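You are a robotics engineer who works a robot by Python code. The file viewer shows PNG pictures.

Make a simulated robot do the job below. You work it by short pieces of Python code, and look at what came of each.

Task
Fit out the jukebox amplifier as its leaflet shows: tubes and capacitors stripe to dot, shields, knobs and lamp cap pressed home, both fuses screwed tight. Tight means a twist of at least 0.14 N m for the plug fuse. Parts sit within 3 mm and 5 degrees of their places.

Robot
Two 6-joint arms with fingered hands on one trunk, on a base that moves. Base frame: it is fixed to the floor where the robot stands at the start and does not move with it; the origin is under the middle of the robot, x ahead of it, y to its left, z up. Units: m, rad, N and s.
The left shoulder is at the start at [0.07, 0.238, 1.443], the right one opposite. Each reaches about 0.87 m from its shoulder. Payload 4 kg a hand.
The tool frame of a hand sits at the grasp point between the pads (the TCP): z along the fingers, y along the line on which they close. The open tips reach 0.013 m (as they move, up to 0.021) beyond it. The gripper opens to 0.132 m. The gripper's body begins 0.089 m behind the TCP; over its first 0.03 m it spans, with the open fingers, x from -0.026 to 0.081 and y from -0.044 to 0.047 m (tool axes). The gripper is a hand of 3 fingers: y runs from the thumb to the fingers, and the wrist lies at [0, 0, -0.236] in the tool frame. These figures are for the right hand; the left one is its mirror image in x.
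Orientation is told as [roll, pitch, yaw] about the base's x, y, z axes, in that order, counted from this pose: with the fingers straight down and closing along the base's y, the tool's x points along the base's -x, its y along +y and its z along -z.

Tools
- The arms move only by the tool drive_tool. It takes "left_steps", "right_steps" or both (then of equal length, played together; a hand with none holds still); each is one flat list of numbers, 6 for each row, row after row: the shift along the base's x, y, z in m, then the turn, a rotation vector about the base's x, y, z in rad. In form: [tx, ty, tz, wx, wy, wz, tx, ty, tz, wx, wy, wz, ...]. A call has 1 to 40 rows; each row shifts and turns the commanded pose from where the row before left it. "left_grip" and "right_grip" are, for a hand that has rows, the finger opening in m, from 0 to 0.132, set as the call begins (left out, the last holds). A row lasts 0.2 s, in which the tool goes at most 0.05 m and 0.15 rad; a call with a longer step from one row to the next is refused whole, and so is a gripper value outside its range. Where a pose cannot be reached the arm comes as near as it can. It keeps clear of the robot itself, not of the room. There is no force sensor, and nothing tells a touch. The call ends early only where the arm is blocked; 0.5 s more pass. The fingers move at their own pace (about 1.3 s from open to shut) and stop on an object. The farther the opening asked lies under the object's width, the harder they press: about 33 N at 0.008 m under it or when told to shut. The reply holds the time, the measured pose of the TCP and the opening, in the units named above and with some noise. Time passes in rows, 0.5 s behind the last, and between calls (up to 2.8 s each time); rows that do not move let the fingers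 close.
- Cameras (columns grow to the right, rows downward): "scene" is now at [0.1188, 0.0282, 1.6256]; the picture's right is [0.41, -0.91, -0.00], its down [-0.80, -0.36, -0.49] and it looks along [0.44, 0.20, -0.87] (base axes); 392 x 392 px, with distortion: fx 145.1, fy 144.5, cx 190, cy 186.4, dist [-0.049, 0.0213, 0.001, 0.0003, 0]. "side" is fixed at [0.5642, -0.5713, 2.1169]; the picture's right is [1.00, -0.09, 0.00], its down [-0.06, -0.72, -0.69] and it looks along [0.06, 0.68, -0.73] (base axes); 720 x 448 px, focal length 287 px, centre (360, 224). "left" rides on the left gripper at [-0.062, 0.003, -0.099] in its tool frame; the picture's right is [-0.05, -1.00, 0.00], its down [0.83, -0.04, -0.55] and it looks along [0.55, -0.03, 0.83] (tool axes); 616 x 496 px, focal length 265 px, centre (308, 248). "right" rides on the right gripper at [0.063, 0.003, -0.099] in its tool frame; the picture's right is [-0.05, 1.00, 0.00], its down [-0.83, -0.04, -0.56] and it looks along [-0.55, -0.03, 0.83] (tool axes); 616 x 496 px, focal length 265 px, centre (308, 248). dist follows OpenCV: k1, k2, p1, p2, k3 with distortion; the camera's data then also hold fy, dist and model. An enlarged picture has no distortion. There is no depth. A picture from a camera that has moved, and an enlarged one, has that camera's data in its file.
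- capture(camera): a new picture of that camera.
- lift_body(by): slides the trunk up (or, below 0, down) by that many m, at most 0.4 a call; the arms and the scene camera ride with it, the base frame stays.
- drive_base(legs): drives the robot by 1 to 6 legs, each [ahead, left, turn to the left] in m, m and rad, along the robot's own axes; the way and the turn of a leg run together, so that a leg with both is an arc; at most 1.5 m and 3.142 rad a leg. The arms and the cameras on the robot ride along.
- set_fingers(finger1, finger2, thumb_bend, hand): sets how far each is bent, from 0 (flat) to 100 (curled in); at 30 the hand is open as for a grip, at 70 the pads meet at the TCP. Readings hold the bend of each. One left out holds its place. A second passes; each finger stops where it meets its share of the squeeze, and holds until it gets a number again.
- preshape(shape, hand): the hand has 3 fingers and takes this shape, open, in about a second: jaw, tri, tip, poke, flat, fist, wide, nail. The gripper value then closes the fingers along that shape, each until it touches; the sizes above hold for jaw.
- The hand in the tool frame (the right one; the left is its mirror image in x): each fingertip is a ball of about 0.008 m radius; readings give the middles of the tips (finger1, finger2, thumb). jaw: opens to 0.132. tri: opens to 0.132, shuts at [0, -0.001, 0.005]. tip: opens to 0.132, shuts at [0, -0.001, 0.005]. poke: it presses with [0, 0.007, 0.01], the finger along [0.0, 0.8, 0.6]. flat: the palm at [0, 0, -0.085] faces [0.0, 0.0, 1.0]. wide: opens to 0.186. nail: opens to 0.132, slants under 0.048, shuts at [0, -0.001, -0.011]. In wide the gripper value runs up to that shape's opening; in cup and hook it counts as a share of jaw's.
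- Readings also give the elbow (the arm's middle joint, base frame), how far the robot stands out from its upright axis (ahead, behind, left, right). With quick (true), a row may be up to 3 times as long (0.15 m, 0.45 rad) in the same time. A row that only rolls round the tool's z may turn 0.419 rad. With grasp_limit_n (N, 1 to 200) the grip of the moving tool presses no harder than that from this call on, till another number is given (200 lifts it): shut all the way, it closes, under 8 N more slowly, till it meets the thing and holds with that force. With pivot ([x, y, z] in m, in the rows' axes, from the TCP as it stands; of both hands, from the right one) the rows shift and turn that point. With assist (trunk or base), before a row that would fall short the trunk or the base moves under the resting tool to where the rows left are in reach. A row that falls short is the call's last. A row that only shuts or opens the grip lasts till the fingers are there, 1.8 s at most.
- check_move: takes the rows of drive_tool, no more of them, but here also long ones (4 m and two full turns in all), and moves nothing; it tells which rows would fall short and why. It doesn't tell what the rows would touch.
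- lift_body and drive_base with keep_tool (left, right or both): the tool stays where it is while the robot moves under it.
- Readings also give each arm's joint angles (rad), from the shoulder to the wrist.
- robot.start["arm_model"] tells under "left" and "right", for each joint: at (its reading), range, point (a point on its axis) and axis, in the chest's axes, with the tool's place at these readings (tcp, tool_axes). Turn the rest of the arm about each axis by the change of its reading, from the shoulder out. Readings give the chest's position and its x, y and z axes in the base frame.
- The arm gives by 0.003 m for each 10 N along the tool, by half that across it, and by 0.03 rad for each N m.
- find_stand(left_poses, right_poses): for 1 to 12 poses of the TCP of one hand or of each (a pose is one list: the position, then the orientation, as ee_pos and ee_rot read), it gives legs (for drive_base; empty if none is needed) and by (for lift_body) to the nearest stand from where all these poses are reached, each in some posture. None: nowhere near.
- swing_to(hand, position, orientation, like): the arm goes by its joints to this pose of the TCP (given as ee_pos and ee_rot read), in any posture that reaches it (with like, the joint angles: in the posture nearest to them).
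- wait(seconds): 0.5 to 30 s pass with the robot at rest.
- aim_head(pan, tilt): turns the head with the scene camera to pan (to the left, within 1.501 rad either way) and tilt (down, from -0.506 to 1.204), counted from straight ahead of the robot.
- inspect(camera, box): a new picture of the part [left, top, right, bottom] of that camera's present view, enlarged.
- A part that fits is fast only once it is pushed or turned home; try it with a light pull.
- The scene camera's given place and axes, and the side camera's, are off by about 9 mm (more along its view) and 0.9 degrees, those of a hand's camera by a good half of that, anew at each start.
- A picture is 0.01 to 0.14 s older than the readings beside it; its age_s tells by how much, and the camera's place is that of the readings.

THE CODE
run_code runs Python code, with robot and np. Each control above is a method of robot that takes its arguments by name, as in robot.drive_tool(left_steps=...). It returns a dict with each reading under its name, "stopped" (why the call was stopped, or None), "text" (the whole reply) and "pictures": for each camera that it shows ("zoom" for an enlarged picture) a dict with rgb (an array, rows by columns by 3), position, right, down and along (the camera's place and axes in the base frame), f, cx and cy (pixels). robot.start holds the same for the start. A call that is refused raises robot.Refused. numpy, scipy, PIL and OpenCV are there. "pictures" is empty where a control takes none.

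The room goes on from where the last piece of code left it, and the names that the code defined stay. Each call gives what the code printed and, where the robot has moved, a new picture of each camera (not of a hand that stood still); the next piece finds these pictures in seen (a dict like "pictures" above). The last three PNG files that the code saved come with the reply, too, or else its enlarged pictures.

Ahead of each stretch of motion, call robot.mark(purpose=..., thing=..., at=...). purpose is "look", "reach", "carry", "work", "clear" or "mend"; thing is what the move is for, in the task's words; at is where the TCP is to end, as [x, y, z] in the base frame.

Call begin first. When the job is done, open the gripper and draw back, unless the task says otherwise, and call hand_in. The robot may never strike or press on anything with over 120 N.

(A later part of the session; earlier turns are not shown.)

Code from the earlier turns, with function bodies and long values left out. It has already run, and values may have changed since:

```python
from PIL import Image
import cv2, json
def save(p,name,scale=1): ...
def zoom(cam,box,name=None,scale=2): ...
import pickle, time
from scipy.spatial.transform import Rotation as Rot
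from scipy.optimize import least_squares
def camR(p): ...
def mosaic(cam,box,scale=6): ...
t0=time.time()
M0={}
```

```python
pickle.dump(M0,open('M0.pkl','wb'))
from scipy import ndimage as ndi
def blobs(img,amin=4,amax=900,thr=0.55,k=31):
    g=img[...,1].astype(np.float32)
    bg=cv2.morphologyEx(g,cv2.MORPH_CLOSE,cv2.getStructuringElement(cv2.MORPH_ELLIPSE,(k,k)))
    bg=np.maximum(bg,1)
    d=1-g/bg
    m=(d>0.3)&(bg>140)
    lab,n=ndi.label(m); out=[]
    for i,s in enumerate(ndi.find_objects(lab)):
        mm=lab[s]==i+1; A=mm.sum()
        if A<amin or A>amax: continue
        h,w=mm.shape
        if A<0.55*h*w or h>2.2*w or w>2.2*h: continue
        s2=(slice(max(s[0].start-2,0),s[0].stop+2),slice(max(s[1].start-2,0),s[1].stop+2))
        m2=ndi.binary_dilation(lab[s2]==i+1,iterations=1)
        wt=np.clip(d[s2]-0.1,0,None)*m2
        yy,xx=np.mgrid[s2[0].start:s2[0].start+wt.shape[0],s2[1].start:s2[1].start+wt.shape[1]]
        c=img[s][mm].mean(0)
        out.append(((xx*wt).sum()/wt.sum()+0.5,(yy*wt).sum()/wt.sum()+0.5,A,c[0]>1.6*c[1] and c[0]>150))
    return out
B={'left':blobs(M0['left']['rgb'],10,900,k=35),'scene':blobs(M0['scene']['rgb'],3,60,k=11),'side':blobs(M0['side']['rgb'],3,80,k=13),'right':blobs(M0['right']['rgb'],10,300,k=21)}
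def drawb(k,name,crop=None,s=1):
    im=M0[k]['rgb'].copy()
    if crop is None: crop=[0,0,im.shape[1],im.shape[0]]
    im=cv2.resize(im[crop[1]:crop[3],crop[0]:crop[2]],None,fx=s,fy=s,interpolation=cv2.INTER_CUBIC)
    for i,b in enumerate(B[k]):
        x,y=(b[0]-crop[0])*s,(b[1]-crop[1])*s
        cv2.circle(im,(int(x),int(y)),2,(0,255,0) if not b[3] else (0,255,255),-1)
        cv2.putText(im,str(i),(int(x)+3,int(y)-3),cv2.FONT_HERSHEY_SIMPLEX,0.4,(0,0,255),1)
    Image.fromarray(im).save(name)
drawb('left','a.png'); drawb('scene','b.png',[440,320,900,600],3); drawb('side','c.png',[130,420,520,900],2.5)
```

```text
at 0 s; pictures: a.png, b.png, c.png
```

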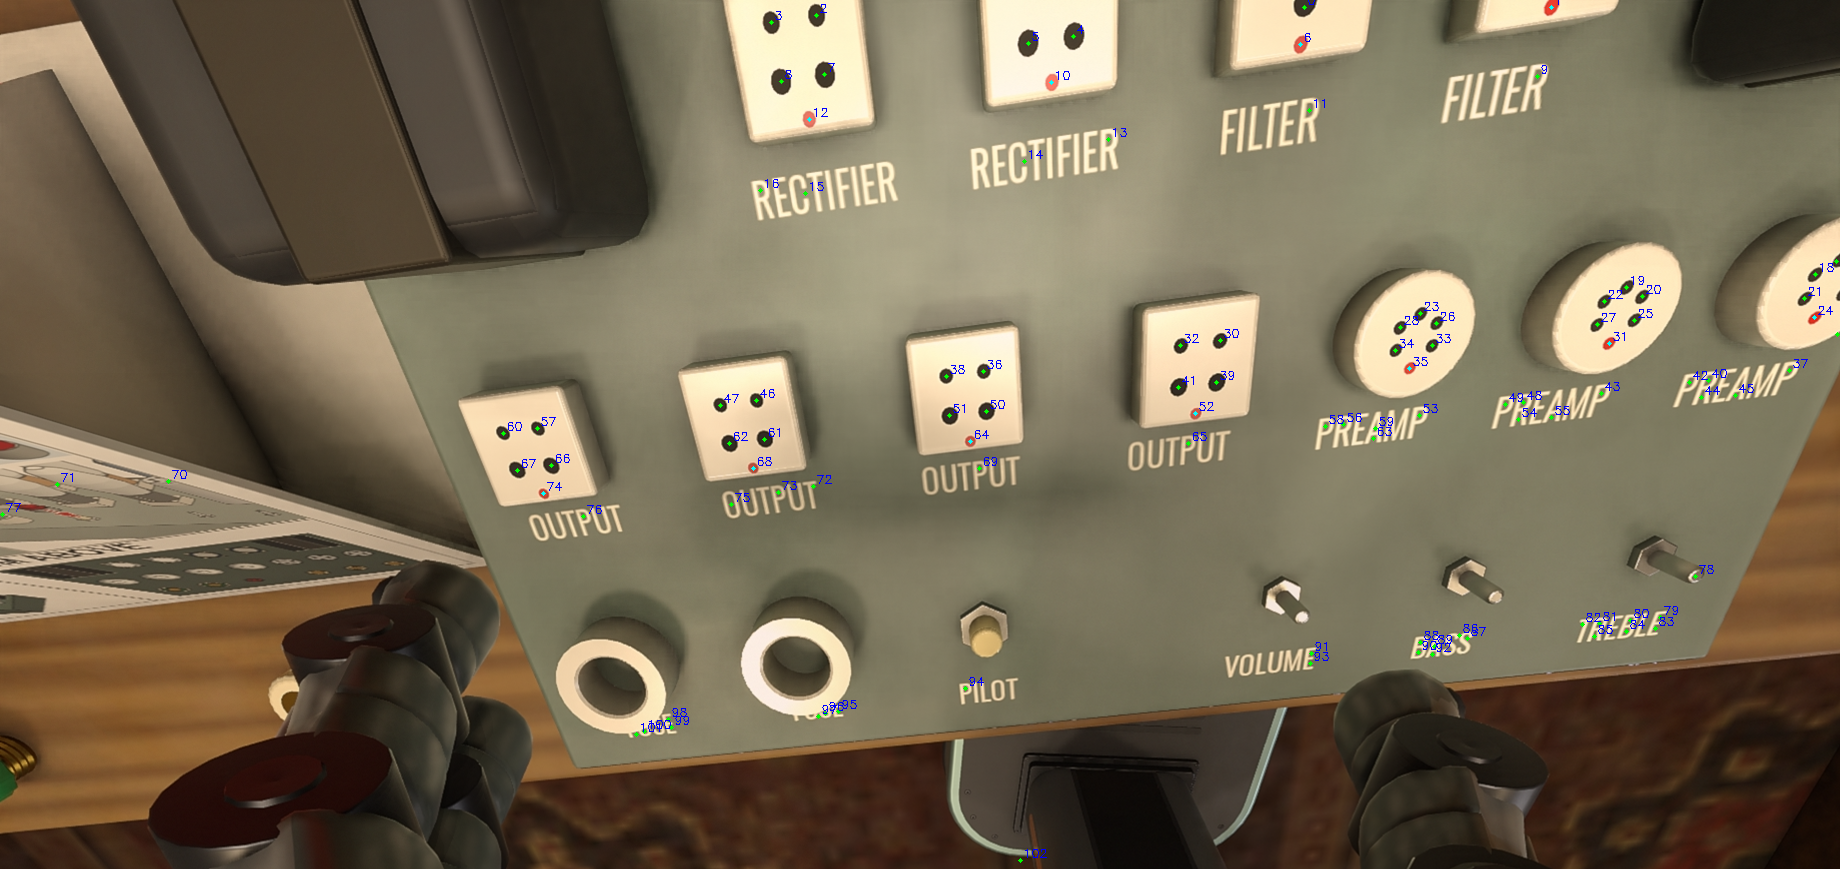

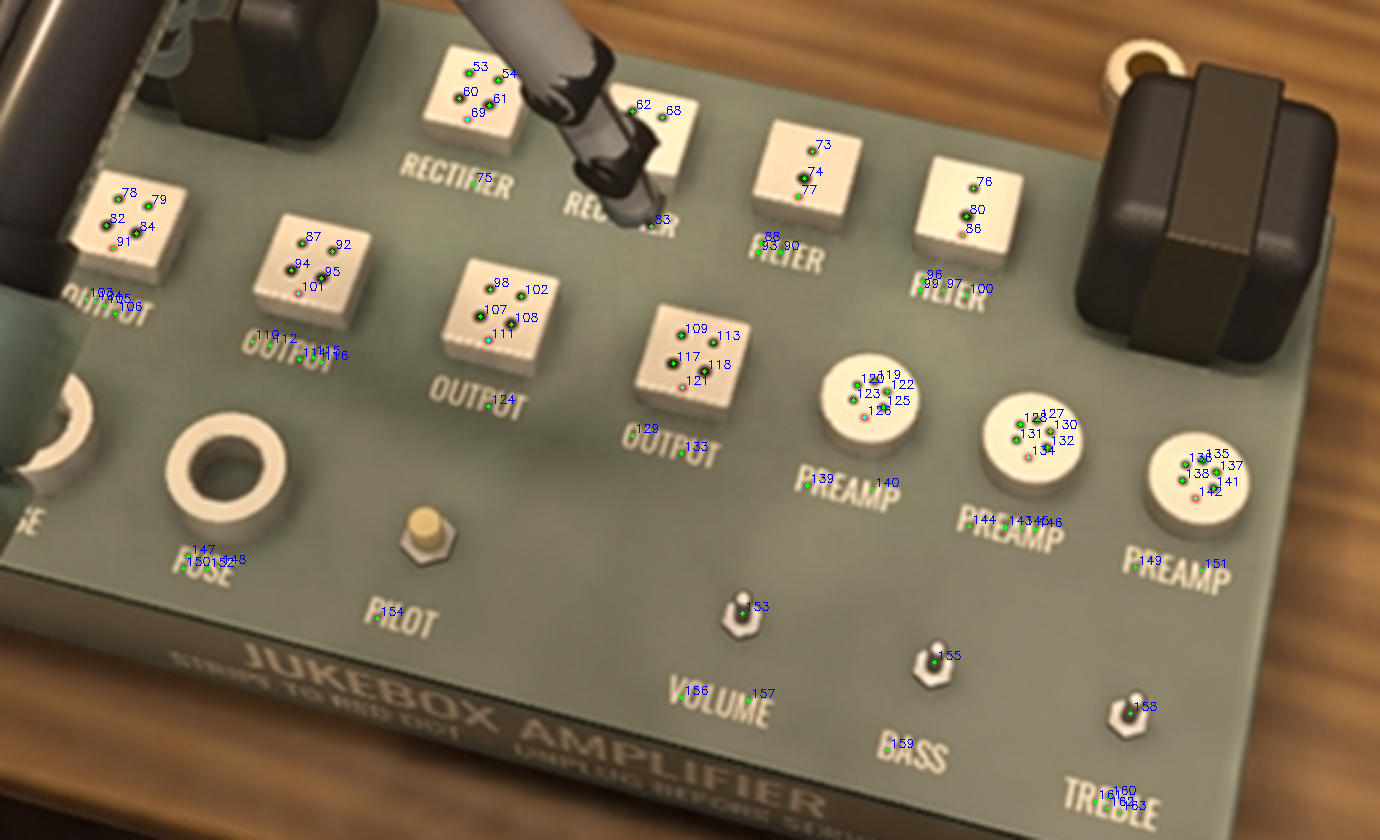

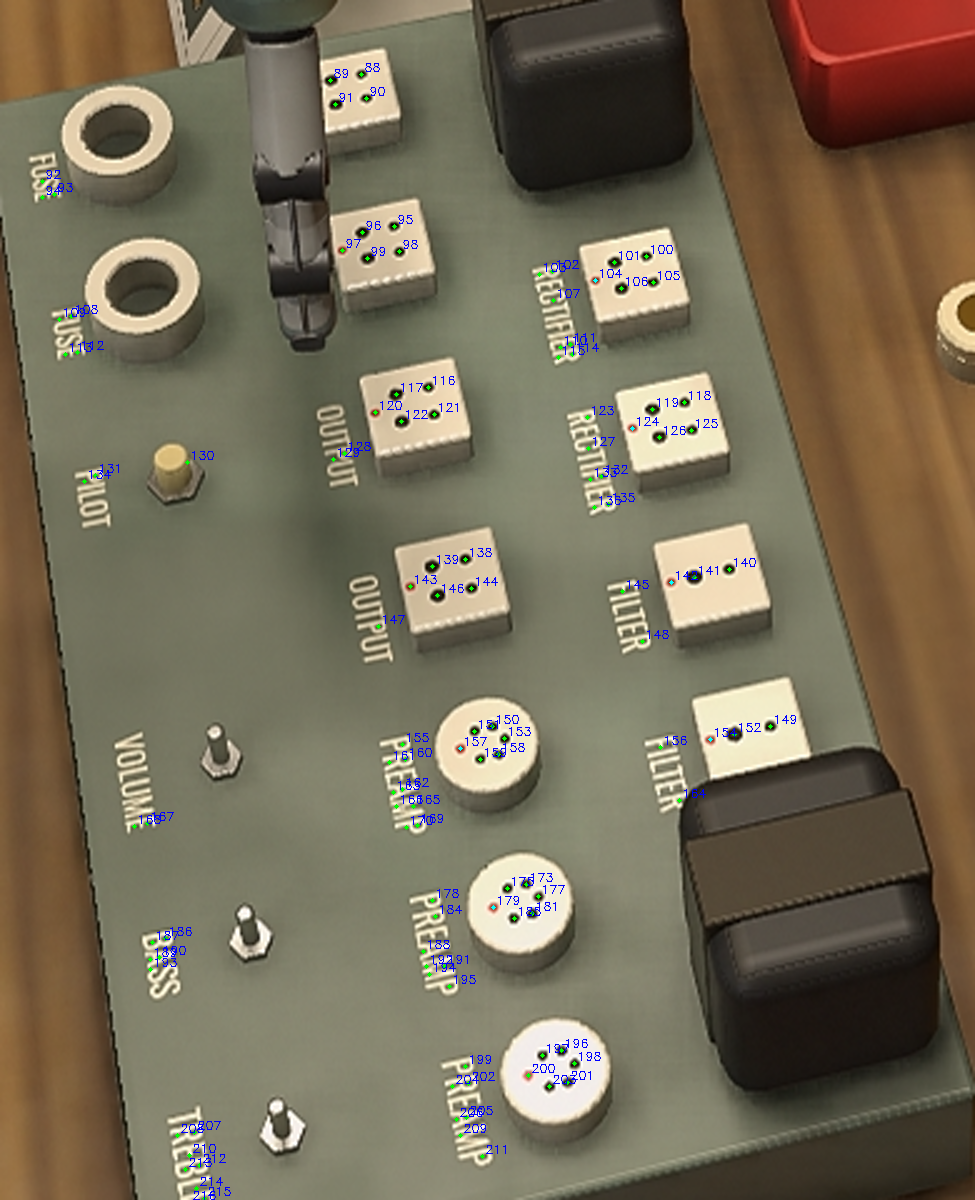

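```python
def crops(items,name,half=20,s=8,cols=5):
    # items: (pic, x, y, label)
    tiles=[]
    for p,x,y,lab in items:
        img=p['rgb'] if isinstance(p,dict) else p
        x0,y0=int(round(x))-half,int(round(y))-half
        M=np.array([[s,0,(0.5-x0)*s-0.5],[0,s,(0.5-y0)*s-0.5]],float)
        t=cv2.warpAffine(img,M,(2*half*s,2*half*s),flags=cv2.INTER_CUBIC)
        px,py=int((x-x0)*s),int((y-y0)*s)
        cv2.line(t,(px-14,py),(px-4,py),(0,255,255),1);cv2.line(t,(px+4,py),(px+14,py),(0,255,255),1)
        cv2.line(t,(px,py-14),(px,py-4),(0,255,255),1);cv2.line(t,(px,py+4),(px,py+14),(0,255,255),1)
        cv2.putText(t,lab,(3,14),cv2.FONT_HERSHEY_SIMPLEX,0.5,(0,255,0),1)
        tiles.append(t)
    while len(tiles)%cols: tiles.append(np.zeros_like(tiles[0]))
    Image.fromarray(np.vstack([np.hstack(tiles[i:i+cols]) for i in range(0,len(tiles),cols)])).save(name)
MAN={'scene':{'rkNL':(964,386.5),'rkNR':(1204.5,396),'rkFL':(950.5,293),'srNL':(671.5,241.5),'srNR':(803,274),'srFR':(813,237),'srFL':(685,207.5),'chNR':(846.5,616),'fuseA':(1092,457),'fuseB':(136.5,438),'k2':(639,296.5),'cap1':(1000.5,274),'cap2':(1139.5,332),'tbNR':(1333,823),'tbFR':(1277,301)},
'side':{'rkNL':(631.5,981),'rkNR':(838,1352),'rkFR':(999,1248),'srNL':(626.5,539.5),'srNR':(677.5,703),'srFR':(749.5,691),'srFL':(692,528),'chNR':(190,938.5),'chFR':(520,853),'chNL':(125,463),'fuseA':(610,1192.5),'fuseB':(96,238),'k2':(522,545.5),'k3':(584.5,774.5),'k1':(135.5,373),'cap1':(782,917.5),'cap2':(806.5,1146),'tbFR':(1160,1461)},
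'right':{'rkNR':(327,838),'fuseA':(513,703.5),'cap2':(512,914),'tbNR':(21,282),'tbFR':(226,967),'chNR':(1058,152)},
'left':{'chNL':(577,768),'chNR':(1705,655.5)}}
for k,n in zip(['scene','side'],['a.png','b.png']):
    crops([(M0[k],*v,l) for l,v in MAN[k].items()],n,half=16,s=8)
crops([(M0[k],*v,l) for k in ['right','left'] for l,v in MAN[k].items()],'c.png',half=20,s=7,cols=4)
for k,c in [('scene',(995,620)),('scene',(898,256)),('scene',(278,92)),('side',(249,1097)),('side',(731,775)),('side',(526,82)),('right',(855,323))]:
    print(k,c,[(i,round(b[0],1),round(b[1],1)) for i,b in enumerate(B[k]) if np.hypot(b[0]-c[0],b[1]-c[1])<40])
```

```text
scene (995, 620) [(164, np.float64(993.0), np.float64(609.9)), (165, np.float64(1003.6), np.float64(614.8)), (166, np.float64(984.9), np.float64(615.6)), (167, np.float64(1006.3), np.float64(625.5)), (168, np.float64(987.5), np.float64(626.5)), (169, np.float64(998.2), np.float64(631.4))]
scene (898, 256) []
scene (278, 92) []
side (249, 1097) [(219, np.float64(249.6), np.float64(1083.1)), (220, np.float64(261.6), np.float64(1090.1)), (221, np.float64(236.8), np.float64(1091.2)), (222, np.float64(260.9), np.float64(1105.3)), (223, np.float64(235.9), np.float64(1106.4)), (224, np.float64(248.0), np.float64(1113.5))]
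side (731, 775) [(171, np.float64(724.0), np.float64(765.6)), (172, np.float64(736.6), np.float64(765.5)), (174, np.float64(744.0), np.float64(775.5)), (176, np.float64(718.9), np.float64(775.8)), (182, np.float64(726.2), np.float64(786.0)), (183, np.float64(739.0), np.float64(785.8))]
side (526, 82) []
right (855, 323) [(0, np.float64(853.0), np.float64(302.5)), (1, np.float64(878.5), np.float64(302.1)), (2, np.float64(880.3), np.float64(324.2)), (3, np.float64(830.3), np.float64(325.0)), (4, np.float64(832.8), np.float64(346.4)), (5, np.float64(857.5), np.float64(346.0))]
at 0 s; pictures: a.png, b.png, c.png
```

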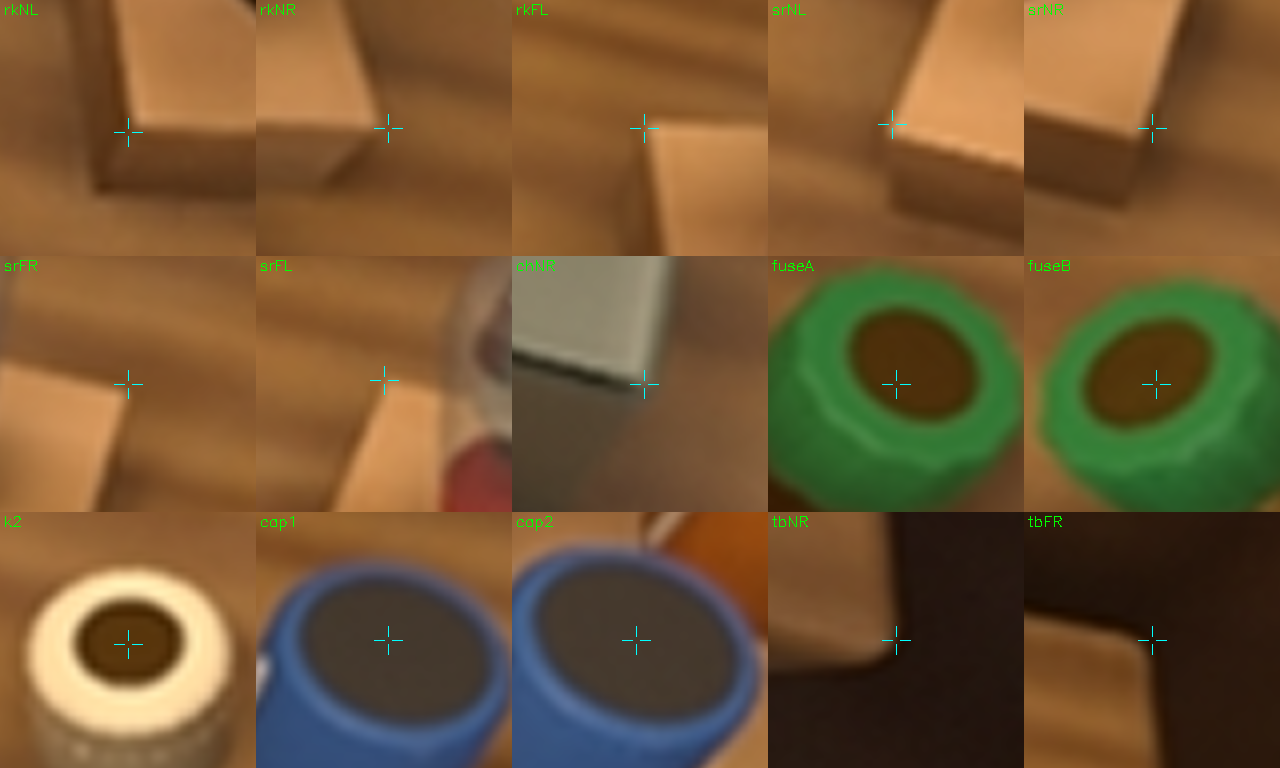

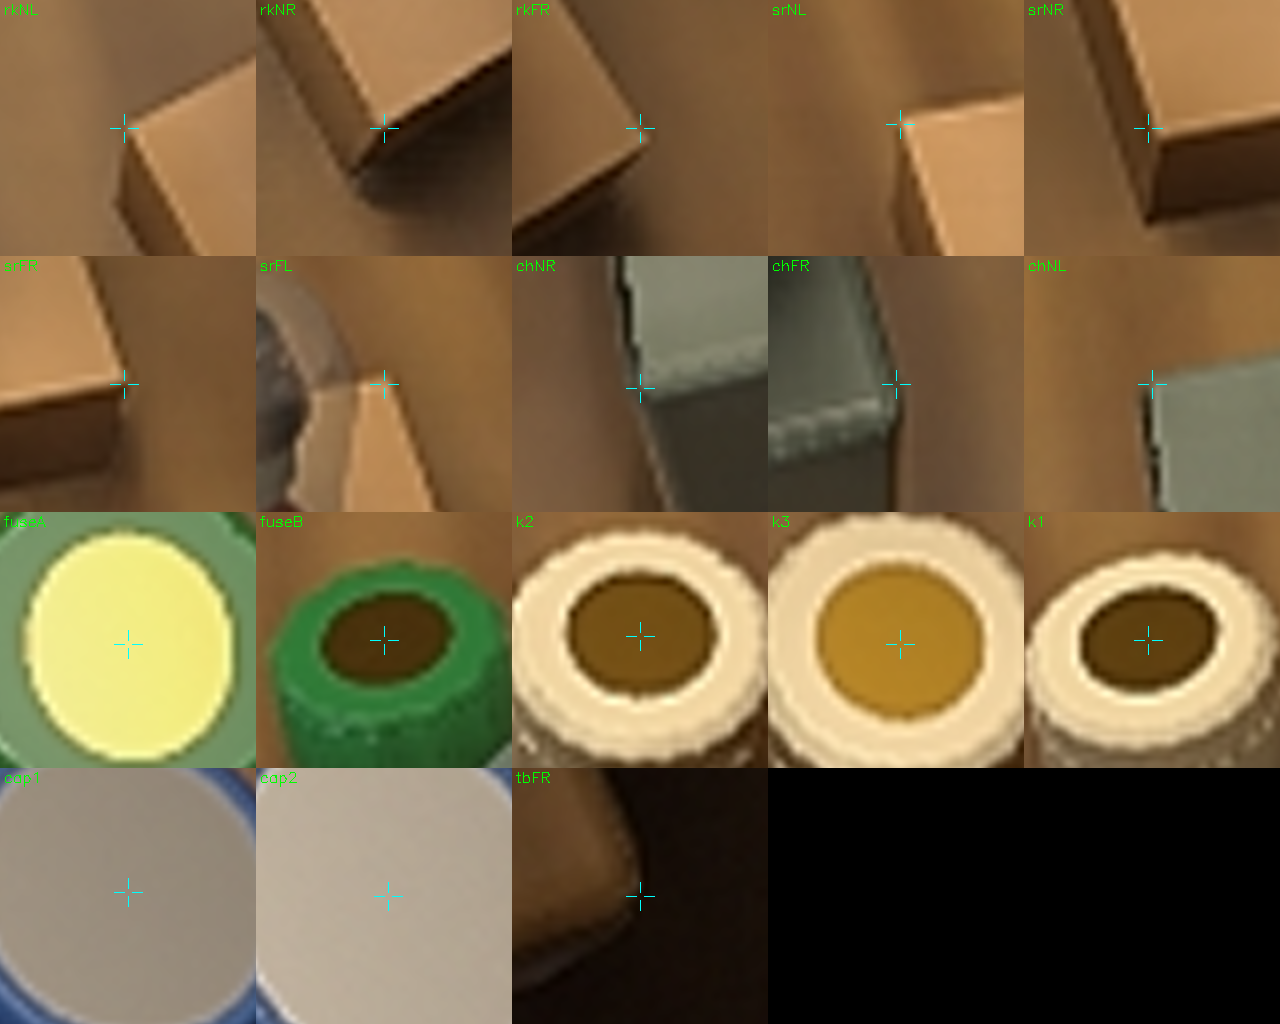

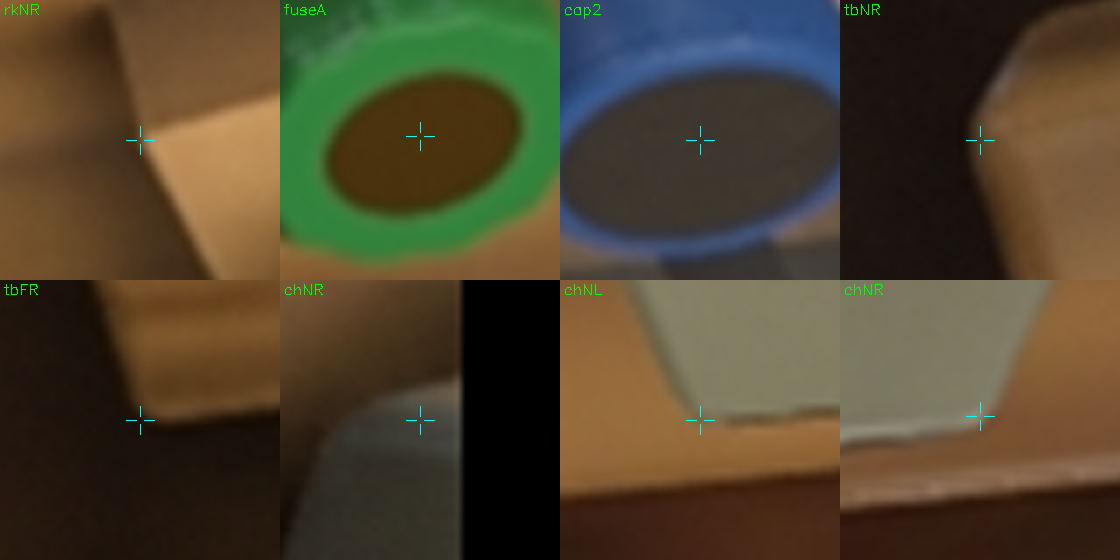

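```python
def disc(p,x,y,tol=22,half=40):
    img=p['rgb']; x0,y0=max(int(x)-half,0),max(int(y)-half,0)
    sub=img[y0:y0+2*half,x0:x0+2*half].astype(np.float32)
    sub=cv2.resize(sub,None,fx=4,fy=4,interpolation=cv2.INTER_CUBIC)
    cx,cy=int((x-x0)*4),int((y-y0)*4)
    c=sub[cy-4:cy+5,cx-4:cx+5].mean((0,1))
    m=np.linalg.norm(sub-c,axis=2)<tol
    lab,n=ndi.label(m); mm=ndi.binary_fill_holes(lab==lab[cy,cx])
    yy,xx=np.nonzero(mm)
    return (x0+(xx.mean()+.5)/4,y0+(yy.mean()+.5)/4),mm.sum()/16
OBS={k:{} for k in M0}
names5=['d','nl','nr','fl','fr','f']
tab={'left':{'O1':[74,67,66,60,57],'O2':[68,62,61,47,46],'O3':[64,51,50,38,36],'O4':[52,41,39,32,30],'R1':[12,8,7,3,2],'R2':[10,5,4],'F1':[6],'P1':[35,34,33,28,26,23],'P2':[31,27,25,22,20,19],'P3':[24,21,None,18]},
'scene':{'O1':[91,82,84,78,79],'O2':[101,94,95,87,92],'O3':[111,107,108,98,102],'O4':[121,117,118,109,113],'R1':[69,60,61,53,54],'R2':[None,None,None,62,68],'F1':[77,74,73],'F2':[86,80,76],'P1':[126,123,125,120,122,119],'P2':[134,131,132,128,130,127],'P3':[142,138,141,136,137,135]},
'side':{'O1':[None,89,91,88,90],'O2':[97,96,99,95,98],'O3':[120,117,122,116,121],'O4':[143,139,146,138,144],'R1':[104,101,106,100,105],'R2':[124,119,126,118,125],'F1':[142,141,140],'F2':[154,152,149],'P1':[157,151,159,150,158,153],'P2':[179,175,183,173,181,177],'P3':[200,197,203,196,201,198]}}
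for k,t in tab.items():
    for s,ids in t.items():
        nm=['d','n','f'] if s[0]=='F' else names5
        for n_,i in zip(nm,ids):
            if i is not None: OBS[k][s+'_'+n_]=(B[k][i][0],B[k][i][1],0.3)
for k,d in {'scene':{'rkNL':(964.9,385.6),'rkNR':(1203.3,395.6),'srNL':(671.5,242.2),'srNR':(801.5,275.1),'srFR':(813,238.1),'srFL':(685.5,208.1),'fuseA':(1094.1,454.5),'fuseB':(135.5,436.8),'k2':(639.1,296.4),'cap1':(1001.3,275.4),'cap2':(1139.5,331.6)},
 'side':{'rkNL':(632,981),'rkNR':(837.8,1352),'srNL':(626.7,538.5),'srNR':(678.7,704.6),'srFR':(749.6,690.7),'srFL':(692.4,527.3),'fuseA':(610.1,1192.7),'fuseB':(96.2,237.9),'k2':(522.1,545.3),'cap1':disc(M0['side'],782,917.5,40)[0],'cap2':disc(M0['side'],806.5,1146,40)[0]},
 'right':{'rkNR':(328,837.3),'fuseA':(513.4,704.5),'cap2':(512.7,915.9)}}.items():
    for n_,v in d.items(): OBS[k][n_]=(v[0],v[1],0.5)
print(OBS['side']['cap1'],OBS['side']['cap2'])
def ray(p,u,v,Rc=None):
    R=camR(p) if Rc is None else Rc
    d=R.T@np.array([(u-p['cx'])/p['f'],(v-p['cy'])/p['f'],1.0]); return d/np.linalg.norm(d)
def onz(p,u,v,z):
    d=ray(p,u,v); return p['position']+d*(z-p['position'][2])/d[2]
def proj(p,X):
    X=np.asarray(X,float); q=(X-p['position'])@camR(p).T
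    return np.stack([p['cx']+p['f']*q[...,0]/q[...,2],p['cy']+p['f']*q[...,1]/q[...,2]],-1)
def tri(obs):
    A=np.zeros((3,3));b=np.zeros(3)
    for p,u,v in obs:
        d=ray(p,u,v); P=np.eye(3)-np.outer(d,d); A+=P; b+=P@p['position']
    return np.linalg.solve(A,b)
# shield A holes
sh={'scene':[164,165,167,169,168,166],'side':[219,220,222,224,223,221],'right':[0,1,2,5,4,3]}
for k,ids in sh.items():
    pts=np.array([onz(M0[k],B[k][i][0],B[k][i][1],0.90) for i in ids]); c=pts.mean(0)
    print(k,c,np.round(np.degrees(np.arctan2(pts[:,1]-c[1],pts[:,0]-c[0]))))
for n_ in ['O2_d','P2_d','R1_d','rkNR','fuseA','cap2']:
    print(n_,tri([(M0[k],*OBS[k][n_][:2]) for k in OBS if n_ in OBS[k]]))
```

```text
(np.float64(781.3819818015337), np.float64(917.3745135630079), 0.5) (np.float64(807.0588595176155), np.float64(1146.5807189470436), 0.5)
scene [ 0.4044 -0.1559  0.9   ] [  27.  -33.  -93. -153.  147.   87.]
side [ 0.4429 -0.1799  0.9   ] [  87.   28.  -33.  -93. -153.  147.]
right [ 0.4217 -0.2044  0.9   ] [-152.  148.   88.   28.  -32.  -92.]
O2_d [0.4455 0.3233 0.8422]
P2_d [0.4933 0.0666 0.8403]
R1_d [0.5358 0.3033 0.839 ]
rkNR [ 0.8161 -0.338   0.7853]
fuseA [ 0.6777 -0.2335  0.7997]
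cap2 [ 0.8088 -0.232   0.8598]
at 0 s; pictures: none, as the robot has not moved
```

```python
for k,ids,angs in [('scene',sh['scene'],[27,-33,-93,-153,147,87]),('side',sh['side'],[87,27,-33,-93,-153,147]),('right',sh['right'],[-153,147,87,27,-33,-93])]:
    for i,a in zip(ids,angs): OBS[k]['shA_%d'%a]=(B[k][i][0],B[k][i][1],0.3)
VIEWS=[dict(cam=k,pic={a:b for a,b in M0[k].items() if a!='rgb'},obs=OBS[k]) for k in M0]
CAMS=['scene','side','left','right']
ERR={k:np.zeros(6) for k in CAMS}
def corr(p,cam=None,e=None,dv=None):
    cam=cam or p['cam']; e=ERR[cam] if e is None else e
    if dv is not None: e=e+dv
    R=camR(p); q=dict(p)
    q['position']=np.asarray(p['position'])+R.T@e[:3]
    R2=Rot.from_rotvec(e[3:]).as_matrix().T@R
    q['right'],q['down'],q['along']=R2; q['cam']=cam
    return q
PT={}
from scipy.sparse import lil_matrix
def BA(verbose=True,extra=None):
    global PT
    cnt={}
    for v in VIEWS:
        for n in v['obs']: cnt[n]=cnt.get(n,0)+1
    names=[n for n in cnt if cnt[n]>=2]; idx={n:i for i,n in enumerate(names)}
    X0=np.array([PT[n] if n in PT else tri([(corr(v['pic'],v['cam']),*v['obs'][n][:2]) for v in VIEWS if n in v['obs']]) for n in names])
    nv=len(VIEWS)
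    x0=np.concatenate([np.concatenate([ERR[k] for k in CAMS]),np.concatenate([v.get('dv',np.zeros(6)) for v in VIEWS]),X0.ravel(),[0.84]])
    sig={'scene':np.array([.005,.005,.009,.009,.009,.009]),'side':np.array([.005,.005,.009,.009,.009,.009]),'left':np.array([.003,.003,.004,.005,.005,.005]),'right':np.array([.003,.003,.004,.005,.005,.005])}
    sv={'scene':np.array([.0005]*3+[.001]*3),'side':np.array([1e-5]*6),'left':np.array([.0003]*3+[.001]*3),'right':np.array([.0003]*3+[.001]*3)}
    pre=[]
    for v in VIEWS:
        ns=[n for n in v['obs'] if n in idx]
        pre.append((np.array([idx[n] for n in ns],int),np.array([v['obs'][n] for n in ns],float).reshape(-1,3)))
    lev=[idx[n] for n in names if n[0] in 'ORF' and n[1].isdigit()]
    o=24+6*nv
    def res(x,split=False):
        X=x[o:-1].reshape(-1,3); out=[]
        for j,v in enumerate(VIEWS):
            c=CAMS.index(v['cam']); p=corr(v['pic'],v['cam'],x[6*c:6*c+6],x[24+6*j:30+6*j])
            ii,ob=pre[j]
            out.append(((proj(p,X[ii])-ob[:,:2])/ob[:,2:]).ravel())
        if split: return out
        for c,k in enumerate(CAMS): out.append(x[6*c:6*c+6]/sig[k])
        for j,v in enumerate(VIEWS): out.append(x[24+6*j:30+6*j]/sv[v['cam']])
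        out.append((X[lev,2]-x[-1])/0.0002)
        if extra: out.append(extra(x,X,idx))
        return np.concatenate(out)
    s=least_squares(res,x0,x_scale=0.001,loss='soft_l1',f_scale=3,max_nfev=30)
    x=s.x
    for c,k in enumerate(CAMS): ERR[k]=x[6*c:6*c+6].copy()
    for j,v in enumerate(VIEWS): v['dv']=x[24+6*j:30+6*j].copy()
    PT={n:x[o+3*i:o+3*i+3].copy() for n,i in idx.items()}
    cov=np.linalg.inv(s.jac.T@s.jac); sd=np.sqrt(np.diag(cov))
    if verbose:
        for c,k in enumerate(CAMS): print(k,'err mm',ERR[k][:3]*1000,'deg',np.degrees(ERR[k][3:]),'sd',np.round(sd[6*c:6*c+3]*1000,2),np.round(np.degrees(sd[6*c+3:6*c+6]),2))
        for v,r_ in zip(VIEWS,res(x,True)): print(v['cam'],len(r_)//2,'rms/sig %.2f max %.2f'%(np.sqrt(np.mean(r_**2)),np.abs(r_).max()),'dv',np.round(v['dv'][:3]*1000,2),np.round(v['dv'][3:]*1000,1))
        print('z socket',x[-1],sd[-1], 'pt sd',sd[o+3*idx['O3_d']:o+3*idx['O3_d']+3])
BA()
for n in PT:
    if n.endswith('_d') or '_' not in n: print(n,PT[n])
def sock(s):
    if s[0] in 'OR': return np.mean([PT[s+'_'+n] for n in ['nl','nr','fl','fr'] if s+'_'+n in PT],0)
for s in ['O1','O2','O3','O4','R1']: print(s,sock(s))
print([(n,PT[n]) for n in PT if n.startswith('shA')])
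```

```text
scene err mm [-0.432  -1.5779 -0.0064] deg [ 0.0686 -0.0399 -0.1116] sd [2.92 2.9  3.55] [0.18 0.18 0.18]
side err mm [-1.4251  1.3307 -0.3782] deg [-0.1162 -0.0896  0.0754] sd [3.59 3.43 5.62] [0.13 0.16 0.18]
left err mm [ 0.0772 -0.9641 -0.4023] deg [ 0.0346 -0.0324  0.0692] sd [2.53 2.49 2.64] [0.25 0.15 0.16]
right err mm [-1.1616 -1.6566 -0.1597] deg [ 0.0282 -0.0268 -0.0249] sd [2.67 2.48 2.56] [0.23 0.25 0.23]
scene 68 rms/sig 23.86 max 235.93 dv [-0.38 -1.45 -0.  ] [ 1.2 -0.7 -1.9]
side 70 rms/sig 73.68 max 868.17 dv [-0.    0.09  0.  ] [0. 0. 0.]
left 44 rms/sig 205.53 max 1771.09 dv [ 0.06 -0.7  -0.31] [ 0.6 -0.6  1.2]
right 9 rms/sig 4.10 max 11.13 dv [-0.98 -1.43 -0.16] [ 0.5 -0.5 -0.4]
z socket 0.84058563481828 0.0031736465889136037 pt sd [0.0026 0.0026 0.0032]
O1_d [0.4336 0.392  0.8416]
O2_d [0.4455 0.3235 0.8419]
O3_d [0.4569 0.2543 0.841 ]
O4_d [0.4685 0.1848 0.8407]
R1_d [0.5354 0.3033 0.8394]
F1_d [0.5563 0.1791 0.8392]
F2_d [0.5666 0.1196 0.8388]
P1_d [0.4845 0.1231 0.8405]
P2_d [0.494  0.0665 0.8405]
P3_d [0.5035 0.0098 0.8405]
rkNL [ 0.7196 -0.0854  0.7733]
rkNR [ 0.8161 -0.3382  0.7852]
srNL [0.7762 0.319  0.7718]
srNR [0.7958 0.1455 0.7711]
srFR [0.8593 0.1526 0.7716]
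srFL [0.8398 0.3269 0.7696]
fuseA [ 0.6777 -0.2335  0.7996]
fuseB [0.2603 0.7487 0.7844]
k2 [0.678  0.3194 0.7737]
cap1 [ 0.8289 -0.0765  0.8493]
cap2 [ 0.8088 -0.2321  0.8597]
R2_d [0.5456 0.2413 0.8435]
O1 [0.4479 0.3945 0.8426]
O2 [0.4592 0.3259 0.8414]
O3 [0.4708 0.2567 0.8407]
O4 [0.4824 0.1872 0.8405]
R1 [0.5493 0.3057 0.8387]
[('shA_27', array([ 0.442 , -0.1613,  0.8509])), ('shA_-33', array([ 0.4416, -0.1713,  0.8511])), ('shA_-93', array([ 0.4328, -0.1758,  0.851 ])), ('shA_-153', array([ 0.4245, -0.1704,  0.8507])), ('shA_147', array([ 0.4249, -0.1604,  0.8506])), ('shA_87', array([ 0.4337, -0.1558,  0.8507]))]
at 0 s; pictures: none, as the robot has not moved
```

```python
def resid(thr=3):
    for j,v in enumerate(VIEWS):
        p=corr(v['pic'],v['cam'],dv=v.get('dv'))
        for n,o in v['obs'].items():
            if n in PT:
                r_=proj(p,PT[n])-o[:2]
                if np.abs(r_).max()/o[2]>thr: print(j,v['cam'],n,np.round(o[:2],1),np.round(r_,1))
resid(40)
for k in ['left','side','scene']:
    print(k,{n:tuple(np.round(o[:2]).astype(int).tolist()) for n,o in OBS[k].items() if n[0] in 'PF'})
```

```text
0 scene P2_nr [789.  469.1] [ 42.8 -70.8]
1 side P2_nr [739.  785.8] [-260.5   19.4]
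2 left P2_nr [1634.5  320.2] [ 228.6 -531.3]
left {'F1_d': (1301, 45), 'P1_d': (1410, 368), 'P1_nl': (1396, 350), 'P1_nr': (1432, 346), 'P1_fl': (1400, 328), 'P1_fr': (1437, 323), 'P1_f': (1421, 314), 'P2_d': (1609, 343), 'P2_nl': (1597, 325), 'P2_nr': (1634, 320), 'P2_fl': (1604, 302), 'P2_fr': (1642, 297), 'P2_f': (1627, 287), 'P3_d': (1815, 318), 'P3_nl': (1805, 299), 'P3_fl': (1815, 275)}
side {'F1_d': (398, 653), 'F1_n': (408, 651), 'F1_f': (422, 648), 'F2_d': (414, 716), 'F2_n': (424, 714), 'F2_f': (438, 711), 'P1_d': (314, 720), 'P1_nl': (320, 712), 'P1_nr': (322, 724), 'P1_fl': (327, 711), 'P1_fr': (329, 722), 'P1_f': (332, 715), 'P2_d': (327, 783), 'P2_nl': (333, 775), 'P2_nr': (739, 786), 'P2_fl': (340, 774), 'P2_fr': (343, 786), 'P2_f': (345, 779), 'P3_d': (341, 850), 'P3_nl': (347, 842), 'P3_nr': (350, 855), 'P3_fl': (355, 840), 'P3_fr': (357, 853), 'P3_f': (360, 846)}
scene {'F1_d': (706, 386), 'F1_n': (708, 380), 'F1_f': (711, 370), 'F2_d': (761, 398), 'F2_n': (762, 392), 'F2_f': (765, 383), 'P1_d': (728, 459), 'P1_nl': (724, 453), 'P1_nr': (734, 456), 'P1_fl': (726, 448), 'P1_fr': (736, 451), 'P1_f': (732, 447), 'P2_d': (783, 473), 'P2_nl': (779, 467), 'P2_nr': (789, 469), 'P2_fl': (780, 462), 'P2_fr': (790, 464), 'P2_f': (786, 460), 'P3_d': (839, 486), 'P3_nl': (834, 480), 'P3_nr': (845, 483), 'P3_fl': (835, 475), 'P3_fr': (846, 477), 'P3_f': (841, 474)}
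at 0 s; pictures: none, as the robot has not moved
```

```python
i=min(range(len(B['side'])),key=lambda i:np.hypot(B['side'][i][0]-335.5,B['side'][i][1]-787))
OBS['side']['P2_nr']=(B['side'][i][0],B['side'][i][1],0.3); PT={}
for k in CAMS: ERR[k]=np.zeros(6)
for v in VIEWS: v['dv']=np.zeros(6)
BA(); resid(3)
for n in PT:
    if n.endswith('_d') or '_' not in n: print(n,PT[n])
for s in ['O1','O2','O3','O4','R1']: print(s,sock(s))
```

```text
scene err mm [-0.4322 -1.6076  0.1721] deg [ 0.066  -0.0439 -0.1427] sd [2.88 2.86 3.53] [0.17 0.17 0.18]
side err mm [-1.4171  1.3346 -0.2979] deg [-0.1167 -0.0856  0.086 ] sd [3.53 3.38 5.58] [0.13 0.15 0.17]
left err mm [ 0.1447 -1.1091 -0.2664] deg [ 0.0228 -0.0496  0.0843] sd [2.52 2.49 2.62] [0.25 0.15 0.16]
right err mm [-1.3678 -1.6952 -0.2534] deg [ 0.0274 -0.0322 -0.0239] sd [2.67 2.47 2.55] [0.23 0.25 0.23]
scene 68 rms/sig 2.79 max 10.85 dv [-0.37 -1.45  0.16] [ 1.1 -0.7 -2.4]
side 70 rms/sig 3.57 max 12.39 dv [-0.1  0.   0. ] [-0.  0.  0.]
left 44 rms/sig 0.89 max 5.76 dv [ 0.11 -0.83 -0.18] [ 0.4 -0.8  1.4]
right 9 rms/sig 3.66 max 10.20 dv [-1.1  -1.38 -0.23] [ 0.5 -0.5 -0.4]
z socket 0.8405734553220973 0.003165357146081564 pt sd [0.0026 0.0025 0.0032]
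0 scene O1_d [477.7 402.7] [0.3 1.2]
0 scene rkNR [1203.3  395.6] [ 0.  -2.9]
0 scene fuseA [1094.1  454.5] [ 0.8 -2.6]
0 scene cap2 [1139.5  331.6] [ 0.6 -1.7]
0 scene shA_27 [993.  609.9] [ 1.4 -3. ]
0 scene shA_-33 [1003.6  614.8] [ 1.4 -3.1]
0 scene shA_-93 [1006.3  625.5] [ 1.4 -3.3]
0 scene shA_-153 [998.2 631.4] [ 1.4 -3.2]
0 scene shA_147 [987.5 626.5] [ 1.4 -3.2]
0 scene shA_87 [984.9 615.6] [ 1.4 -3. ]
1 side R2_d [383.1 591.3] [-0.8 -2.5]
1 side R2_nl [391.  583.9] [-0.8 -2.1]
1 side R2_nr [393.8 594.8] [-0.8 -2.2]
1 side R2_fl [403.9 581. ] [1.6 0.5]
1 side R2_fr [406.8 592. ] [1.6 0.5]
1 side F1_n [407.8 650.9] [1.3 0.6]
1 side F1_f [421.6 647.7] [1.3 0.6]
1 side F2_d [414.2 715.9] [1.  0.7]
1 side F2_n [423.8 713.8] [1.  0.7]
1 side F2_f [438.2 710.5] [1.  0.7]
1 side P3_nr [349.8 854.7] [0.4 1.1]
1 side P3_fr [357.2 853. ] [0.5 1. ]
1 side P3_f [359.9 845.6] [0.4 1.1]
1 side rkNL [632 981] [-0.   2.9]
1 side rkNR [ 837.8 1352. ] [-6.2 -4. ]
1 side srNL [626.7 538.5] [1.7 2.3]
1 side srNR [678.7 704.6] [1.1 2.5]
1 side srFR [749.6 690.7] [1.1 3. ]
1 side srFL [692.4 527.3] [1.6 2.8]
1 side fuseA [ 610.1 1192.7] [-4.2 -3. ]
1 side fuseB [ 96.2 237.9] [ 3.3 -0.7]
1 side k2 [522.1 545.3] [1.7 1.6]
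1 side cap1 [781.4 917.4] [0.5 3. ]
1 side cap2 [ 807.1 1146.6] [-5.2 -3.1]
1 side shA_87 [ 249.6 1083.1] [-0.6 -2.6]
1 side shA_27 [ 261.6 1090.1] [-0.7 -2.6]
1 side shA_-33 [ 260.9 1105.3] [-0.7 -2.6]
1 side shA_-93 [ 248.  1113.5] [-0.5 -2.7]
1 side shA_-153 [ 235.9 1106.4] [-0.3 -2.7]
1 side shA_147 [ 236.8 1091.2] [-0.4 -2.7]
2 left O1_d [544.  493.8] [1.6 1.7]
3 right rkNR [328.  837.3] [-5.1  1.3]
3 right fuseA [513.4 704.5] [-2.3  1.1]
3 right cap2 [512.7 915.9] [-4.5  2.2]
O1_d [0.4334 0.3922 0.8417]
O2_d [0.4455 0.3235 0.8417]
O3_d [0.457  0.2543 0.8409]
O4_d [0.4685 0.1849 0.8407]
R1_d [0.5353 0.3032 0.8396]
F1_d [0.5561 0.1792 0.8394]
F2_d [0.5665 0.1196 0.839 ]
P1_d [0.4844 0.1233 0.8404]
P2_d [0.4939 0.0667 0.8404]
P3_d [0.5033 0.01   0.8404]
rkNL [ 0.7196 -0.0854  0.7733]
rkNR [ 0.8161 -0.3383  0.7851]
srNL [0.7761 0.319  0.7718]
srNR [0.7957 0.1456 0.7711]
srFR [0.8592 0.1526 0.7716]
srFL [0.8397 0.327  0.7696]
fuseA [ 0.6776 -0.2335  0.7995]
fuseB [0.2603 0.7487 0.7844]
k2 [0.6779 0.3195 0.7737]
cap1 [ 0.8289 -0.0764  0.8493]
cap2 [ 0.8088 -0.2321  0.8596]
R2_d [0.5454 0.2412 0.8433]
O1 [0.448  0.3945 0.8424]
O2 [0.4593 0.3259 0.8412]
O3 [0.4708 0.2567 0.8407]
O4 [0.4824 0.1872 0.8405]
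R1 [0.5493 0.3055 0.8389]
at 0 s; pictures: none, as the robot has not moved
```

```python
def skew(q):
    q=np.atleast_2d(q); S=np.zeros((len(q),3,3))
    S[:,0,1]=-q[:,2];S[:,0,2]=q[:,1];S[:,1,0]=q[:,2];S[:,1,2]=-q[:,0];S[:,2,0]=-q[:,1];S[:,2,1]=q[:,0]; return S
SIG={'scene':np.array([.005,.005,.009,.009,.009,.009]),'side':np.array([.005,.005,.009,.009,.009,.009]),'left':np.array([.003,.003,.004,.005,.005,.005]),'right':np.array([.003,.003,.004,.005,.005,.005])}
SV={'scene':np.array([.0005]*3+[.001]*3),'side':np.array([1e-5]*6),'left':np.array([.0003]*3+[.001]*3),'right':np.array([.0003]*3+[.001]*3)}
def BA(verbose=True,iters=12,last=8):
    global PT,COV,IDX
    cnt={}
    for v in VIEWS:
        for n in v['obs']: cnt[n]=cnt.get(n,0)+1
    names=[n for n in cnt if cnt[n]>=2]; idx={n:i for i,n in enumerate(names)}
    X0=np.array([PT[n] if n in PT else tri([(corr(v['pic'],v['cam']),*v['obs'][n][:2]) for v in VIEWS if n in v['obs']]) for n in names])
    nv=len(VIEWS); o=24+6*nv
    x=np.concatenate([np.concatenate([ERR[k] for k in CAMS]),np.concatenate([v.get('dv',np.zeros(6)) for v in VIEWS]),X0.ravel(),[0.84]])
    N=len(x)
    lev=[idx[n] for n in names if n[0] in 'ORF' and n[1].isdigit()]
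    for it in range(iters):
        H=np.zeros((N,N)); g=np.zeros(N); X=x[o:-1].reshape(-1,3); stats=[]
        for j,v in enumerate(VIEWS):
            c=CAMS.index(v['cam']); p=corr(v['pic'],v['cam'],x[6*c:6*c+6],x[24+6*j:30+6*j]); R=camR(p)
            ns=[n for n in v['obs'] if n in idx]
            if not ns: stats.append(np.zeros(2)); continue
            ii=np.array([idx[n] for n in ns]); ob=np.array([v['obs'][n] for n in ns],float)
            q=(X[ii]-p['position'])@R.T
            r_=(proj(p,X[ii])-ob[:,:2])/ob[:,2:]; stats.append(r_.ravel())
            D=np.zeros((len(q),2,3)); D[:,0,0]=D[:,1,1]=1/q[:,2]; D[:,0,2]=-q[:,0]/q[:,2]**2; D[:,1,2]=-q[:,1]/q[:,2]**2
            D*=p['f']/ob[:,2][:,None,None]
            Jc=np.concatenate([-D,D@skew(q)],2); Jx=D@R
            w=np.ones(len(q)) if it<3 else 1/np.sqrt(1+(r_**2).sum(1)/9)
            for m in range(len(q)):
                ids=np.r_[6*c:6*c+6,24+6*j:30+6*j,o+3*ii[m]:o+3*ii[m]+3]
                J=np.hstack([Jc[m],Jc[m],Jx[m]])
                H[np.ix_(ids,ids)]+=w[m]*J.T@J; g[ids]+=w[m]*J.T@r_[m]
        s=np.concatenate([SIG[k] for k in CAMS]+[v.get('sv',SV[v['cam']]) for v in VIEWS])
        H[np.arange(o),np.arange(o)]+=1/s**2; g[:o]+=x[:o]/s**2
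        for i in lev:
            a=o+3*i+2; w=1/0.0002**2; r_=x[a]-x[-1]
            H[a,a]+=w;H[-1,-1]+=w;H[a,-1]-=w;H[-1,a]-=w;g[a]+=w*r_;g[-1]-=w*r_
        H[np.arange(o,N),np.arange(o,N)]+=1.0
        x=x-np.linalg.solve(H,g)
    for c,k in enumerate(CAMS): ERR[k]=x[6*c:6*c+6].copy()
    for j,v in enumerate(VIEWS): v['dv']=x[24+6*j:30+6*j].copy()
    PT={n:x[o+3*i:o+3*i+3].copy() for n,i in idx.items()}
    sd=np.sqrt(np.diag(np.linalg.inv(H)))
    if verbose:
        for c,k in enumerate(CAMS): print(k,'err mm',np.round(ERR[k][:3]*1000,2),'deg',np.round(np.degrees(ERR[k][3:]),2),'sd',np.round(sd[6*c:6*c+3]*1000,2),np.round(np.degrees(sd[6*c+3:6*c+6]),2))
        for j,(v,r_) in list(enumerate(zip(VIEWS,stats)))[-last:]: print(j,v['cam'],len(r_)//2,'rms/sig %.2f max %.2f'%(np.sqrt(np.mean(r_**2)),np.abs(r_).max()),'dv',np.round(v['dv'][:3]*1000,2),np.round(v['dv'][3:]*1000,1))
        print('z socket %.4f +- %.4f'%(x[-1],sd[-1]), 'pt sd',sd[o+3*idx['O3_d']:o+3*idx['O3_d']+3])
BA(); resid(3)
for n in PT:
    if n.endswith('_d') or '_' not in n: print(n,PT[n])
for s in ['O1','O2','O3','O4','R1']: print(s,sock(s))
```

```text
scene err mm [4.2  2.67 4.04] deg [ 0.76 -0.53 -0.62] sd [2.6  2.47 3.33] [0.13 0.14 0.16]
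side err mm [ 1.72 -0.83  4.89] deg [-0.04 -0.23 -0.09] sd [3.04 2.91 5.29] [0.1  0.13 0.14]
left err mm [-1.61  0.07 -3.7 ] deg [ 0.3  -0.1   0.12] sd [2.48 2.42 2.49] [0.22 0.13 0.15]
right err mm [-0.67 -1.83 -0.63] deg [ 0.07 -0.12  0.13] sd [2.6  2.33 2.43] [0.19 0.22 0.19]
0 scene 68 rms/sig 0.19 max 0.66 dv [0.04 0.03 0.01] [ 0.2 -0.1 -0.1]
1 side 70 rms/sig 0.17 max 0.58 dv [ 0. -0.  0.] [-0. -0. -0.]
2 left 44 rms/sig 0.06 max 0.23 dv [-0.02  0.   -0.02] [ 0.2 -0.1  0.1]
3 right 9 rms/sig 0.19 max 0.63 dv [-0.01 -0.02 -0.  ] [ 0.1 -0.1  0.1]
z socket 0.8454 +- 0.0031 pt sd [0.0024 0.0025 0.0031]
O1_d [0.4352 0.3946 0.8455]
O2_d [0.4468 0.3255 0.8455]
O3_d [0.4584 0.2565 0.8455]
O4_d [0.47   0.1874 0.8455]
R1_d [0.5364 0.305  0.8454]
F1_d [0.5571 0.182  0.8453]
F2_d [0.5671 0.1227 0.8454]
P1_d [0.4859 0.1262 0.8455]
P2_d [0.4954 0.07   0.8456]
P3_d [0.5049 0.0138 0.8456]
rkNL [ 0.7212 -0.0788  0.7797]
rkNR [ 0.8236 -0.3325  0.7798]
srNL [0.7739 0.3228 0.7803]
srNR [0.7949 0.1509 0.7788]
srFR [0.8581 0.1586 0.7793]
srFL [0.8372 0.3315 0.778 ]
fuseA [ 0.6835 -0.2279  0.7947]
fuseB [0.2583 0.7418 0.7953]
k2 [0.6762 0.3221 0.7823]
cap1 [ 0.8296 -0.0693  0.855 ]
cap2 [ 0.8151 -0.226   0.8558]
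R2_d [0.5468 0.243  0.8454]
O1 [0.449  0.3969 0.8454]
O2 [0.4606 0.3278 0.8454]
O3 [0.4722 0.2588 0.8454]
O4 [0.4839 0.1897 0.8454]
R1 [0.5502 0.3073 0.8454]
at 0 s; pictures: none, as the robot has not moved
```

```python
C0={v['cam']:corr(M0[v['cam']],v['cam'],dv=v['dv']) for v in VIEWS}
def T(**kw):
    ob=[(C0[k],*v) for k,v in kw.items()]; X=tri(ob)
    return X,np.round([np.linalg.norm(proj(p,X)-[u,v]) for p,u,v in ob],1)
print('rkNL bottom',T(scene=(948+96/8,370+190/8),side=(616+116/8,965+204/8)))
print('rkNR bottom',T(scene=(1188+(325-256)/8,380+183/8),side=(822+(352-256)/8,1336+178/8)))
print('srNR bottom',T(scene=(787+(1126-1024)/8,258+208/8),side=(662+(1149-1024)/8,687+222/8)))
print('chNR',T(scene=(846,615.5),side=(191,939),left=(1705,657)))
print('chNL',T(side=(124.5,462),left=(577,768.5)))
print('tbFR',T(scene=(1276.5,301),side=(1160,1461),right=(226,967)))
print('tbNR',T(scene=(1333,823),right=(21,282)))
print('shA',np.mean([PT[n] for n in PT if n.startswith('shA')],0))
print('shB',T(scene=(898,256),side=(731.4,775.7)))
print('shC',T(scene=(278,92),side=(526,81)))
print('vol',T(scene=(440+742/3,320+598/3),side=(130+215/2.5,420+731/2.5),left=(1301.5,617)))
print('bass',T(scene=(440+936/3,320+648/3),side=(130+245/2.5,420+912/2.5),left=(1496,597)))
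print('treb',T(scene=(440+1135/3,320+699/3),side=(130+277/2.5,420+1105/2.5),left=(1695,577)))
print('pilot',T(scene=(440+424/3,320+520/3),side=(130+170/2.5,420+456/2.5),left=(986,643)))
print('fs2',T(scene=(440+227/3,320+466/3),side=(130+142/2.5,420+286/2.5),left=(796,666)))
print('fs1',T(side=(130+117/2.5,420+132/2.5),left=(611,681)))
def show(p,box,name,s=4,marks=[]):
    l,t,r_,b=box
    M=np.array([[s,0,(0.5-l)*s-0.5],[0,s,(0.5-t)*s-0.5]],float)
    im=cv2.warpAffine(p['rgb'],M,(int((r_-l)*s),int((b-t)*s)),flags=cv2.INTER_CUBIC)
    for m in marks:
        col=(0,255,255)
        if isinstance(m,tuple): m,col=m
        uv=(proj(p,np.atleast_2d(m))-[l,t])*s-0.5
        if len(uv)==1: cv2.drawMarker(im,tuple(int(round(a)) for a in uv[0]),col,cv2.MARKER_CROSS,10,1)
        else: cv2.polylines(im,[np.round(uv*16).astype(np.int32)],False,col,1,cv2.LINE_AA,4)
    if name: Image.fromarray(im).save(name)
    return im
def circ(c,r,n=49,ax=None):
    a=np.linspace(0,2*np.pi,n); P=np.stack([r*np.cos(a),r*np.sin(a),0*a],1)
    if ax is not None: P=P@ax.T
    return np.asarray(c)+P
show(C0['scene'],[940,235,1250,410],'a.png',5); show(C0['side'],[620,880,1020,1370],'b.png',3); show(C0['right'],[310,760,660,1050],'c.png',3.5)
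```

```text
rkNL bottom (array([ 0.7212, -0.0788,  0.7606]), array([0., 0.]))
rkNR bottom (array([ 0.8231, -0.3332,  0.7642]), array([0.1, 0.2]))
srNR bottom (array([0.7954, 0.151 , 0.7604]), array([0.1, 0.2]))
chNR (array([ 0.3891, -0.0377,  0.8293]), array([1.2, 1.5, 2.1]))
chNL (array([0.3134, 0.412 , 0.8309]), array([0.1, 0.3]))
tbFR (array([ 1.0238, -0.4069,  0.7595]), array([0.1, 0.5, 0.3]))
tbNR (array([ 0.4198, -0.51  ,  0.7566]), array([0.1, 0.1]))
shA [ 0.4361 -0.1616  0.8486]
shB (array([0.8141, 0.0477, 0.8484]), array([0.5, 0.8]))
shC (array([0.7362, 0.8926, 0.8503]), array([1.6, 1.6]))
vol (array([0.4066, 0.1363, 0.8509]), array([0.3, 0.2, 0.5]))
bass (array([0.4174, 0.0723, 0.8513]), array([0.5, 0.4, 1.2]))
treb (array([0.4281, 0.0083, 0.8514]), array([0.4, 0.7, 1. ]))
pilot (array([0.3886, 0.2449, 0.8461]), array([0.3, 0.5, 0.3]))
fs2 (array([0.3771, 0.3138, 0.8489]), array([0.3, 0.5, 0.6]))
fs1 (array([0.3647, 0.3851, 0.8442]), array([0.3, 0.7]))
at 0 s; pictures: a.png, b.png, c.png
```

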